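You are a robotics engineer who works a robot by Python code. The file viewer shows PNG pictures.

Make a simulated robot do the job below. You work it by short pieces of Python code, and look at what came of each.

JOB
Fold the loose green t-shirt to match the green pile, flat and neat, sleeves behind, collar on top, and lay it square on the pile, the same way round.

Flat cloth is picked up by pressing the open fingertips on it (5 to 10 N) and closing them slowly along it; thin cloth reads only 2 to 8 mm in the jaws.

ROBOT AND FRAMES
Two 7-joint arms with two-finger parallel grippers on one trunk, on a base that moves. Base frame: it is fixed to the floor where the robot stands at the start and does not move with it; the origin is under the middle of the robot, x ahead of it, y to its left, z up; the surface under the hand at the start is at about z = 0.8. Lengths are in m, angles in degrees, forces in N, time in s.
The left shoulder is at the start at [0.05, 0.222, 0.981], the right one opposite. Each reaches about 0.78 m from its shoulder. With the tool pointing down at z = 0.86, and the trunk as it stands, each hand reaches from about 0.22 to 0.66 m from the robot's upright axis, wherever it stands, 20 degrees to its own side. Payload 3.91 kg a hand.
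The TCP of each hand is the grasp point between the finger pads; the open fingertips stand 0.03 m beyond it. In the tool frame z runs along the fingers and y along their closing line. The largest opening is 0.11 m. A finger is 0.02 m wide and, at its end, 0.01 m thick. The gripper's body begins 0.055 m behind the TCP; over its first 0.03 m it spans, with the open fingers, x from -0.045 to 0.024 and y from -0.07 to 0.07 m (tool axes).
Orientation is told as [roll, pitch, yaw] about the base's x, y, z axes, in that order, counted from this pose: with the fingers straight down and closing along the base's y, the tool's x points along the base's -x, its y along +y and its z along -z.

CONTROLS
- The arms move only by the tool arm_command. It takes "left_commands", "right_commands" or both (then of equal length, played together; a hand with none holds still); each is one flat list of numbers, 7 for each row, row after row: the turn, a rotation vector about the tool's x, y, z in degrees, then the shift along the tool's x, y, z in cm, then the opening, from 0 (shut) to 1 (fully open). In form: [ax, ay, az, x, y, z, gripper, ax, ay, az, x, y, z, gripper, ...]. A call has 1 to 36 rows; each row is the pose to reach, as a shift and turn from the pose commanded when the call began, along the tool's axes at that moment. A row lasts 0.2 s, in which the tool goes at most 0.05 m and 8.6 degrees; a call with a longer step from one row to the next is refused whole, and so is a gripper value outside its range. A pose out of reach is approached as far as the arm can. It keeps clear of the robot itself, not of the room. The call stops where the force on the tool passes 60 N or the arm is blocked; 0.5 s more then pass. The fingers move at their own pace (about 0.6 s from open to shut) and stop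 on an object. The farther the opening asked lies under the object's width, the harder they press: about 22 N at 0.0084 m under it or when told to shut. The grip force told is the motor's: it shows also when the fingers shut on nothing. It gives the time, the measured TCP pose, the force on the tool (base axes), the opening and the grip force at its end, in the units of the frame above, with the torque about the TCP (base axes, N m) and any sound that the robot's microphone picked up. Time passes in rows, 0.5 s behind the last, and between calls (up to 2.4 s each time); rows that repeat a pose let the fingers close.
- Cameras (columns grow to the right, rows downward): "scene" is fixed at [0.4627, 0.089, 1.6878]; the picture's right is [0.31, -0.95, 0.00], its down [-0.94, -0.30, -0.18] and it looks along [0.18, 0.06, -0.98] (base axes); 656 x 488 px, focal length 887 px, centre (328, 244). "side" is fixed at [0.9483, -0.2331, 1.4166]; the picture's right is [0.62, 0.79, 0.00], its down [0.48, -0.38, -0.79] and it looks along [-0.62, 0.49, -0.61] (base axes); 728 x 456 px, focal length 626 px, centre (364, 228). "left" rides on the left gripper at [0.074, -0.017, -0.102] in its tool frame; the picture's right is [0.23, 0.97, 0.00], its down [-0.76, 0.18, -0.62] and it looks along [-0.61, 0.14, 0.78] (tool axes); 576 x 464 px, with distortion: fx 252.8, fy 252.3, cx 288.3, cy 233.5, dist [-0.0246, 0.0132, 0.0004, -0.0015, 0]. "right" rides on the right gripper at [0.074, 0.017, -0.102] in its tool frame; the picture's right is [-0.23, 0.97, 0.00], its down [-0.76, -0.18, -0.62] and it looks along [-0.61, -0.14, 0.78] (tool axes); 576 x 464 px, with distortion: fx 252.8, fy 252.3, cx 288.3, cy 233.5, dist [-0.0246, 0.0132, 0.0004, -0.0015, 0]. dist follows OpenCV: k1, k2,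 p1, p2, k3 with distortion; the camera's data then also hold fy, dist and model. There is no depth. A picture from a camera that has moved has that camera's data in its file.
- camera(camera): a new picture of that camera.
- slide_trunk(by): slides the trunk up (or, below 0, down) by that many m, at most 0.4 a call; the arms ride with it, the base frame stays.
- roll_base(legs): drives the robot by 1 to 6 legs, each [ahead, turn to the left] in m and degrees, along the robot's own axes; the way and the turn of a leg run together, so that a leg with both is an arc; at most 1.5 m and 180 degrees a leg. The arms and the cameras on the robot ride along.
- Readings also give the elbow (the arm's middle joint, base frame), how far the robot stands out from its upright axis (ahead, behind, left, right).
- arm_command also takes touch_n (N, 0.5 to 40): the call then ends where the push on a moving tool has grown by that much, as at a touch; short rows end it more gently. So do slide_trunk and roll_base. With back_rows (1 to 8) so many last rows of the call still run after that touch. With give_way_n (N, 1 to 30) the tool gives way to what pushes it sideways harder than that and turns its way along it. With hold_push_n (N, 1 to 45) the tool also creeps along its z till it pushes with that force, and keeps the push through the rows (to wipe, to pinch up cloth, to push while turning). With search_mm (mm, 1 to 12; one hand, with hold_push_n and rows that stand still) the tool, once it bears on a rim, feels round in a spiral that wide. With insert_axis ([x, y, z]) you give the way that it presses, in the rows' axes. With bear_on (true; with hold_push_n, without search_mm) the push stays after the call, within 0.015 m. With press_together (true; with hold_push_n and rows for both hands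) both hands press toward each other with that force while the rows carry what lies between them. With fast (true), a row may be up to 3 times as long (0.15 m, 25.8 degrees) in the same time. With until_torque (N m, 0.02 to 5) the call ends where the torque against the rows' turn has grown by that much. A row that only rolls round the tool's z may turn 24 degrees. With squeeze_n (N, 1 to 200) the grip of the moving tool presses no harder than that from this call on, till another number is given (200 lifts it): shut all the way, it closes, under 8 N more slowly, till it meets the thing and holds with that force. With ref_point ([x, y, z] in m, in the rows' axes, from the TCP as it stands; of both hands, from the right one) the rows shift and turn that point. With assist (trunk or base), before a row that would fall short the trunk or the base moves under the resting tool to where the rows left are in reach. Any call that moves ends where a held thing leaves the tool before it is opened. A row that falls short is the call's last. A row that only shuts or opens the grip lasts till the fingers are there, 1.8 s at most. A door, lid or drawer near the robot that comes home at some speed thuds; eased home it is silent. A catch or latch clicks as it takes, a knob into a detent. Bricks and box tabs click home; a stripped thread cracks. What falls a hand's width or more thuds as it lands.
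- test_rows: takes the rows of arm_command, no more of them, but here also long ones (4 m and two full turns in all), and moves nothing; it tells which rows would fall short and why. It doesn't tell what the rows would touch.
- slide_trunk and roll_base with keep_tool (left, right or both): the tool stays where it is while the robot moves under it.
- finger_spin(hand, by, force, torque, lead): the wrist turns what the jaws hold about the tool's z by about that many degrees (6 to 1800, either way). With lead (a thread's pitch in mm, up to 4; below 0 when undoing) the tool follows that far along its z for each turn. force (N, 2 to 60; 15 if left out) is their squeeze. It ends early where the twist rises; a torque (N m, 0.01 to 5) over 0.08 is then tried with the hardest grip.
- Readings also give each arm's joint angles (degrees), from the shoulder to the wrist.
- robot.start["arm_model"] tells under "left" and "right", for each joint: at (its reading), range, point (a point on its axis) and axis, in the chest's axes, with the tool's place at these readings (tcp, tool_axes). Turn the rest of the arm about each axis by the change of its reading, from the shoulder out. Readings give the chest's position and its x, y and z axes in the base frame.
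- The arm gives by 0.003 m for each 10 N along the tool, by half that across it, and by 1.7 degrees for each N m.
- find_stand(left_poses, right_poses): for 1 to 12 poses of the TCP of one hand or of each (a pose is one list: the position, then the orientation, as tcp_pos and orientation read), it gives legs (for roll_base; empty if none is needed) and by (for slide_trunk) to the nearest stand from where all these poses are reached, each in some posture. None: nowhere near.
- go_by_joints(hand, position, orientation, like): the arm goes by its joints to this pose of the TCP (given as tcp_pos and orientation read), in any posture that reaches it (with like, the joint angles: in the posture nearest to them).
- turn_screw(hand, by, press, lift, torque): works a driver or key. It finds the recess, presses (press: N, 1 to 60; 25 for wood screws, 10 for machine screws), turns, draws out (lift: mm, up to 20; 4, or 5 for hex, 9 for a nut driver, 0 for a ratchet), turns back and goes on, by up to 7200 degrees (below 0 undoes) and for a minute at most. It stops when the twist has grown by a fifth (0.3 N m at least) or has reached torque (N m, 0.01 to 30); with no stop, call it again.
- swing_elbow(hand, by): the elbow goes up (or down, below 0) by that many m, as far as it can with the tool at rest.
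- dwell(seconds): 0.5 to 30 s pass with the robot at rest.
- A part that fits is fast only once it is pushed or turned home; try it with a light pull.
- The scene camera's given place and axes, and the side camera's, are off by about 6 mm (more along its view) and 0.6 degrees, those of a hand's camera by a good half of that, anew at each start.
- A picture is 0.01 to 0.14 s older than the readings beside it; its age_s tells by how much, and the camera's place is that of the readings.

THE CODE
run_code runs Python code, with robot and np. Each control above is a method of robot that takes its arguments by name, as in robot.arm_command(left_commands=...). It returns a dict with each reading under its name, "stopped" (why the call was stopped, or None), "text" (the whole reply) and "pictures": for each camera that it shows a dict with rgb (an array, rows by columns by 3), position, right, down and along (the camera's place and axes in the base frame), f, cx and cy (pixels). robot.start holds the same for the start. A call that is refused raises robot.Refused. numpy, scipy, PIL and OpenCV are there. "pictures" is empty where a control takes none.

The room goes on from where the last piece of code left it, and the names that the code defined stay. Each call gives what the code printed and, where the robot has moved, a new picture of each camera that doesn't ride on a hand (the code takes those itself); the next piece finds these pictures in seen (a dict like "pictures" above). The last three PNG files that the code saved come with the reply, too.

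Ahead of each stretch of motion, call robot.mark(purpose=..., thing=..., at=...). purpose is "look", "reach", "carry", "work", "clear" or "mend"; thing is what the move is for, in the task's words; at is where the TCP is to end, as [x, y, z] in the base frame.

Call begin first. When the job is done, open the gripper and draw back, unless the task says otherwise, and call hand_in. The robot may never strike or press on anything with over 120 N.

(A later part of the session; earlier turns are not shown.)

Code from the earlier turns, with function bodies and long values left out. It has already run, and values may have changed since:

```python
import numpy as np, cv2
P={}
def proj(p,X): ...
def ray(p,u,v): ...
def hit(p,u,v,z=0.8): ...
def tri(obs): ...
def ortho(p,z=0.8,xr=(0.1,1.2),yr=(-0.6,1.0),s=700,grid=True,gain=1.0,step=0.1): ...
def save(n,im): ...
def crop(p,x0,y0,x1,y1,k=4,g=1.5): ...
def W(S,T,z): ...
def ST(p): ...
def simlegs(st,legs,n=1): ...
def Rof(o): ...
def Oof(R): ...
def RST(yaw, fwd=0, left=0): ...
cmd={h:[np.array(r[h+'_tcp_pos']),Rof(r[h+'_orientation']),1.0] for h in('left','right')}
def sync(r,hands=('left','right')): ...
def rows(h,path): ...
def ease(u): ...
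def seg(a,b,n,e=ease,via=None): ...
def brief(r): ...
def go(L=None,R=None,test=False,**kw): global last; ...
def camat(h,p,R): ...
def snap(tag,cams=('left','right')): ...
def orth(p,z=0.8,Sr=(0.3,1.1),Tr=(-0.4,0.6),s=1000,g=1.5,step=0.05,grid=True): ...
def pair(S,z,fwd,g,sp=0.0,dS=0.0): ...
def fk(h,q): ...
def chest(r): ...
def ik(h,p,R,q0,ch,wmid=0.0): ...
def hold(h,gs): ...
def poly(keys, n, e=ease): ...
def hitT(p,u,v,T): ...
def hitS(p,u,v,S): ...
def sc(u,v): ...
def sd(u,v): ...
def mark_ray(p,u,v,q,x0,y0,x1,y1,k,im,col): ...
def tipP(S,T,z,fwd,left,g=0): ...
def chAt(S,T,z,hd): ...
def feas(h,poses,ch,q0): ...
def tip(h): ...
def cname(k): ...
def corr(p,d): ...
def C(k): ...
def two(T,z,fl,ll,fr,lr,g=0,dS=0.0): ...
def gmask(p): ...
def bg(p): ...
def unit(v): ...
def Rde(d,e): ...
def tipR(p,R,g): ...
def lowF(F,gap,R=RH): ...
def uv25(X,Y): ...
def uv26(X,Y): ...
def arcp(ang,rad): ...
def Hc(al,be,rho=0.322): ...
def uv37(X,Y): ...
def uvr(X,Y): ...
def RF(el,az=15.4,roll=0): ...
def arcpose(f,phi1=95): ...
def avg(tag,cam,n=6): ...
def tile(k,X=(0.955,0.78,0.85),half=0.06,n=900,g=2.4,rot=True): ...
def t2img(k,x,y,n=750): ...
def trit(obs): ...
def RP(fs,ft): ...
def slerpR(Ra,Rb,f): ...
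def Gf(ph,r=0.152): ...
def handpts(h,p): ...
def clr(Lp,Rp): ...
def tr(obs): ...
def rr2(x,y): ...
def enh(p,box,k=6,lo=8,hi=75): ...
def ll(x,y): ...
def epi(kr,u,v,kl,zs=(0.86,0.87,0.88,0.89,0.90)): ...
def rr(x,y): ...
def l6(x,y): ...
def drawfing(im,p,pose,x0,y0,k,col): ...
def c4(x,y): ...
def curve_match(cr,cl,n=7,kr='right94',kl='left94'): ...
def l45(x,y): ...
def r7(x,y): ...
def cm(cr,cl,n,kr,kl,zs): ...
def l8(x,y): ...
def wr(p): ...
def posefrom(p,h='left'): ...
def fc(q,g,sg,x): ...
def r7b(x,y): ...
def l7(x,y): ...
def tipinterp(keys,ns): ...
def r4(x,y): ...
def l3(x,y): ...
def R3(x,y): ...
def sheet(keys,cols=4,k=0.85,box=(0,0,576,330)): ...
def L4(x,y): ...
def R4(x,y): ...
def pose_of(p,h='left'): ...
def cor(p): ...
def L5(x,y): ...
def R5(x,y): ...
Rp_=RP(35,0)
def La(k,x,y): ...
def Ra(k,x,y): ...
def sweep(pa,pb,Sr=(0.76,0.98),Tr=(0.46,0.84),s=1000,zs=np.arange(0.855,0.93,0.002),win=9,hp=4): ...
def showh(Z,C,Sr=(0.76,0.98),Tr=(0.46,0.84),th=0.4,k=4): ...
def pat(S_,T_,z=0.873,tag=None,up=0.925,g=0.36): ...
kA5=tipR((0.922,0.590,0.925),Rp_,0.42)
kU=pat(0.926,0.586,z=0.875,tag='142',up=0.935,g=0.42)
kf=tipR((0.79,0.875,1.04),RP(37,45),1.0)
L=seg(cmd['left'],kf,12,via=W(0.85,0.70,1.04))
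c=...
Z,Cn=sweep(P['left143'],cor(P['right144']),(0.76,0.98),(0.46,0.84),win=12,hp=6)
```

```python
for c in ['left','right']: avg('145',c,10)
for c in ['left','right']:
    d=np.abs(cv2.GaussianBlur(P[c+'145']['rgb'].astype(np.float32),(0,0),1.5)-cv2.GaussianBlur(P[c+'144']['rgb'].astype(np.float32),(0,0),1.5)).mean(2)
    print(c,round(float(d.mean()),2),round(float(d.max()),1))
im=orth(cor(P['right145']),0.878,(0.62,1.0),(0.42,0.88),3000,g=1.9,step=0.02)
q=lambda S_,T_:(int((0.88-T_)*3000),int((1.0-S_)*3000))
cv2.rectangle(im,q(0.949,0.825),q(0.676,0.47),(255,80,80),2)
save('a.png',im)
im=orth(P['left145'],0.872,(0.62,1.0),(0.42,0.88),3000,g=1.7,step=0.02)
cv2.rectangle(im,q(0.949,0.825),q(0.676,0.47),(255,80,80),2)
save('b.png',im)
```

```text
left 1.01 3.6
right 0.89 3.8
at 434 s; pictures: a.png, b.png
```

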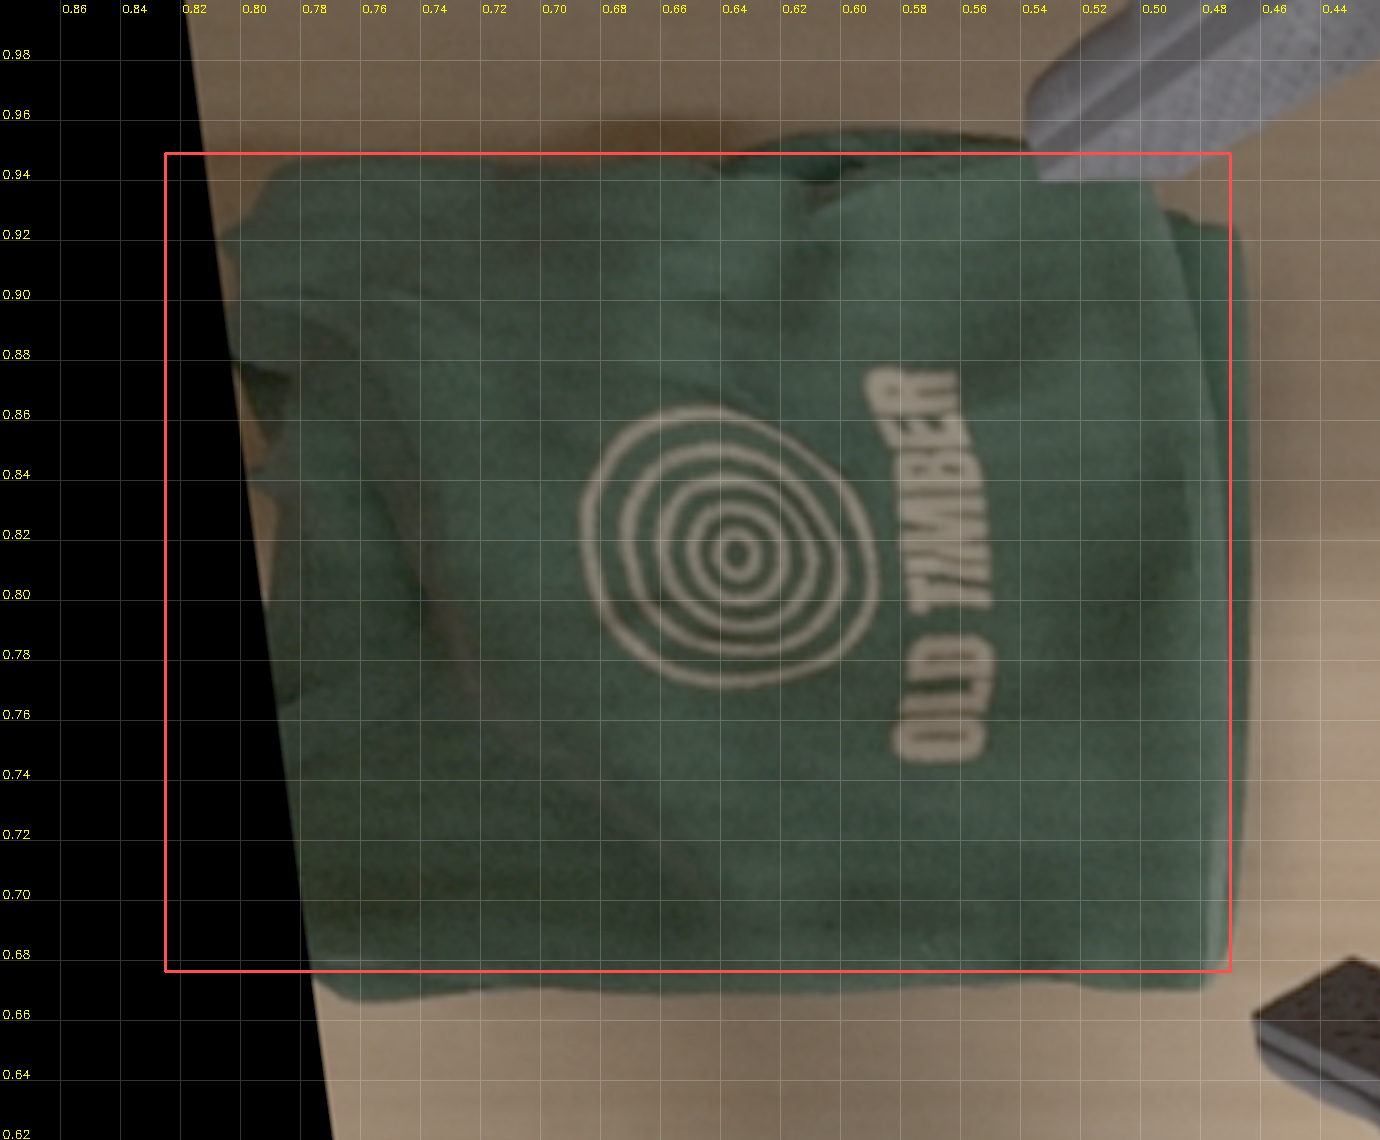

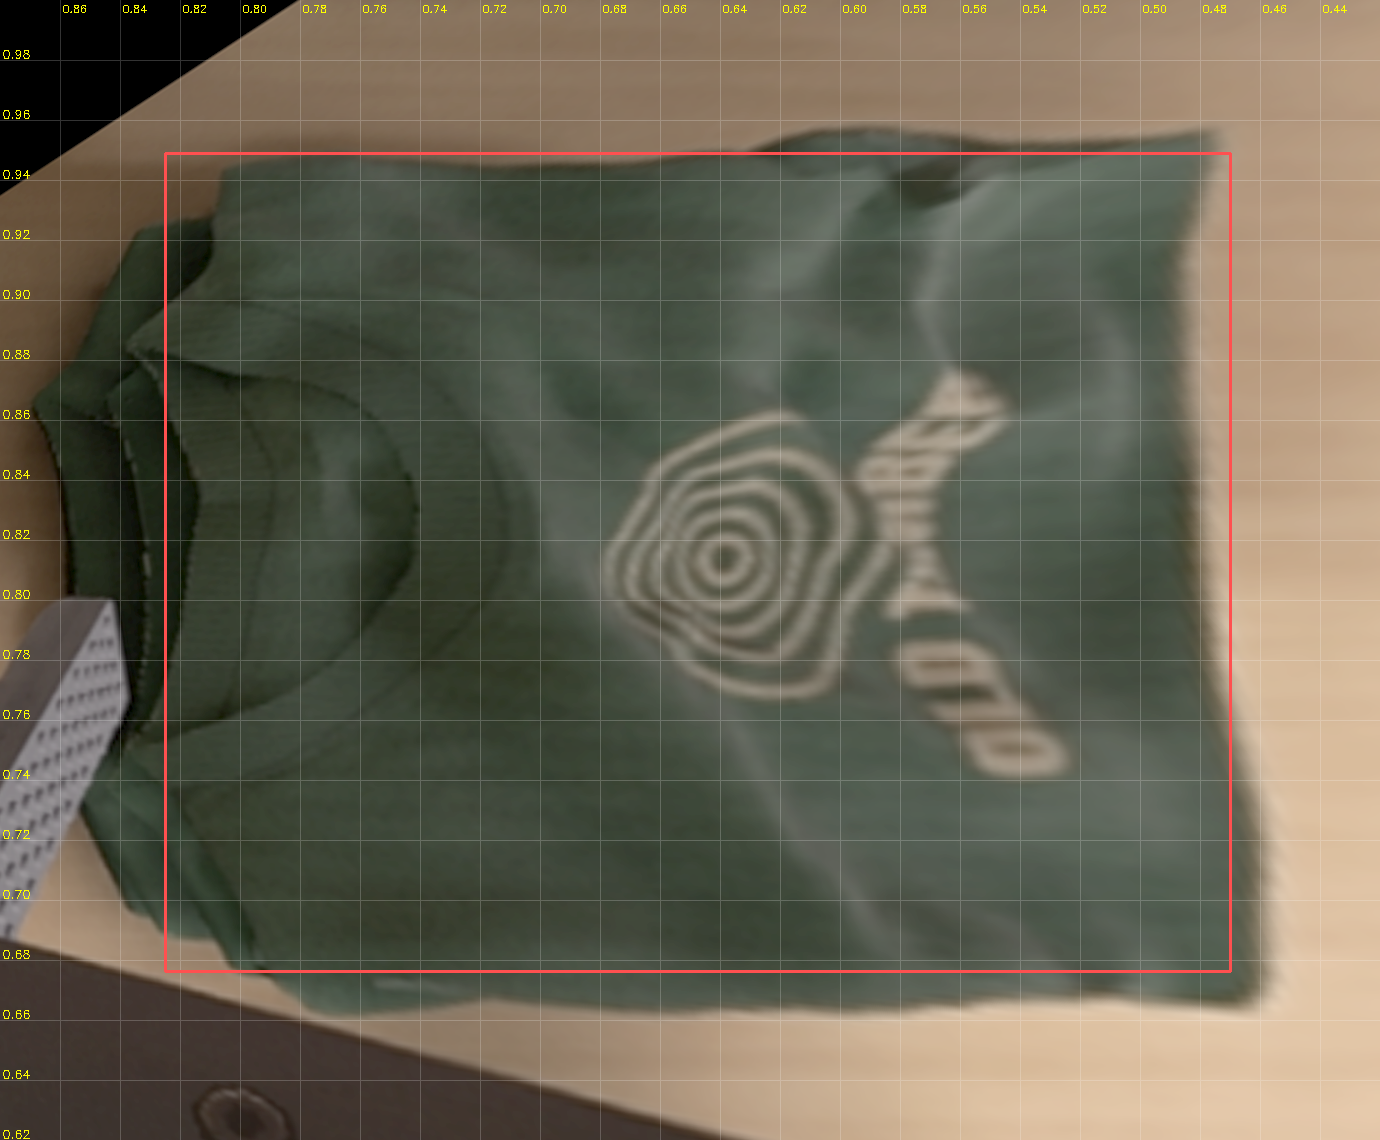

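Request:
hand_in()

```text
Handed in.
```

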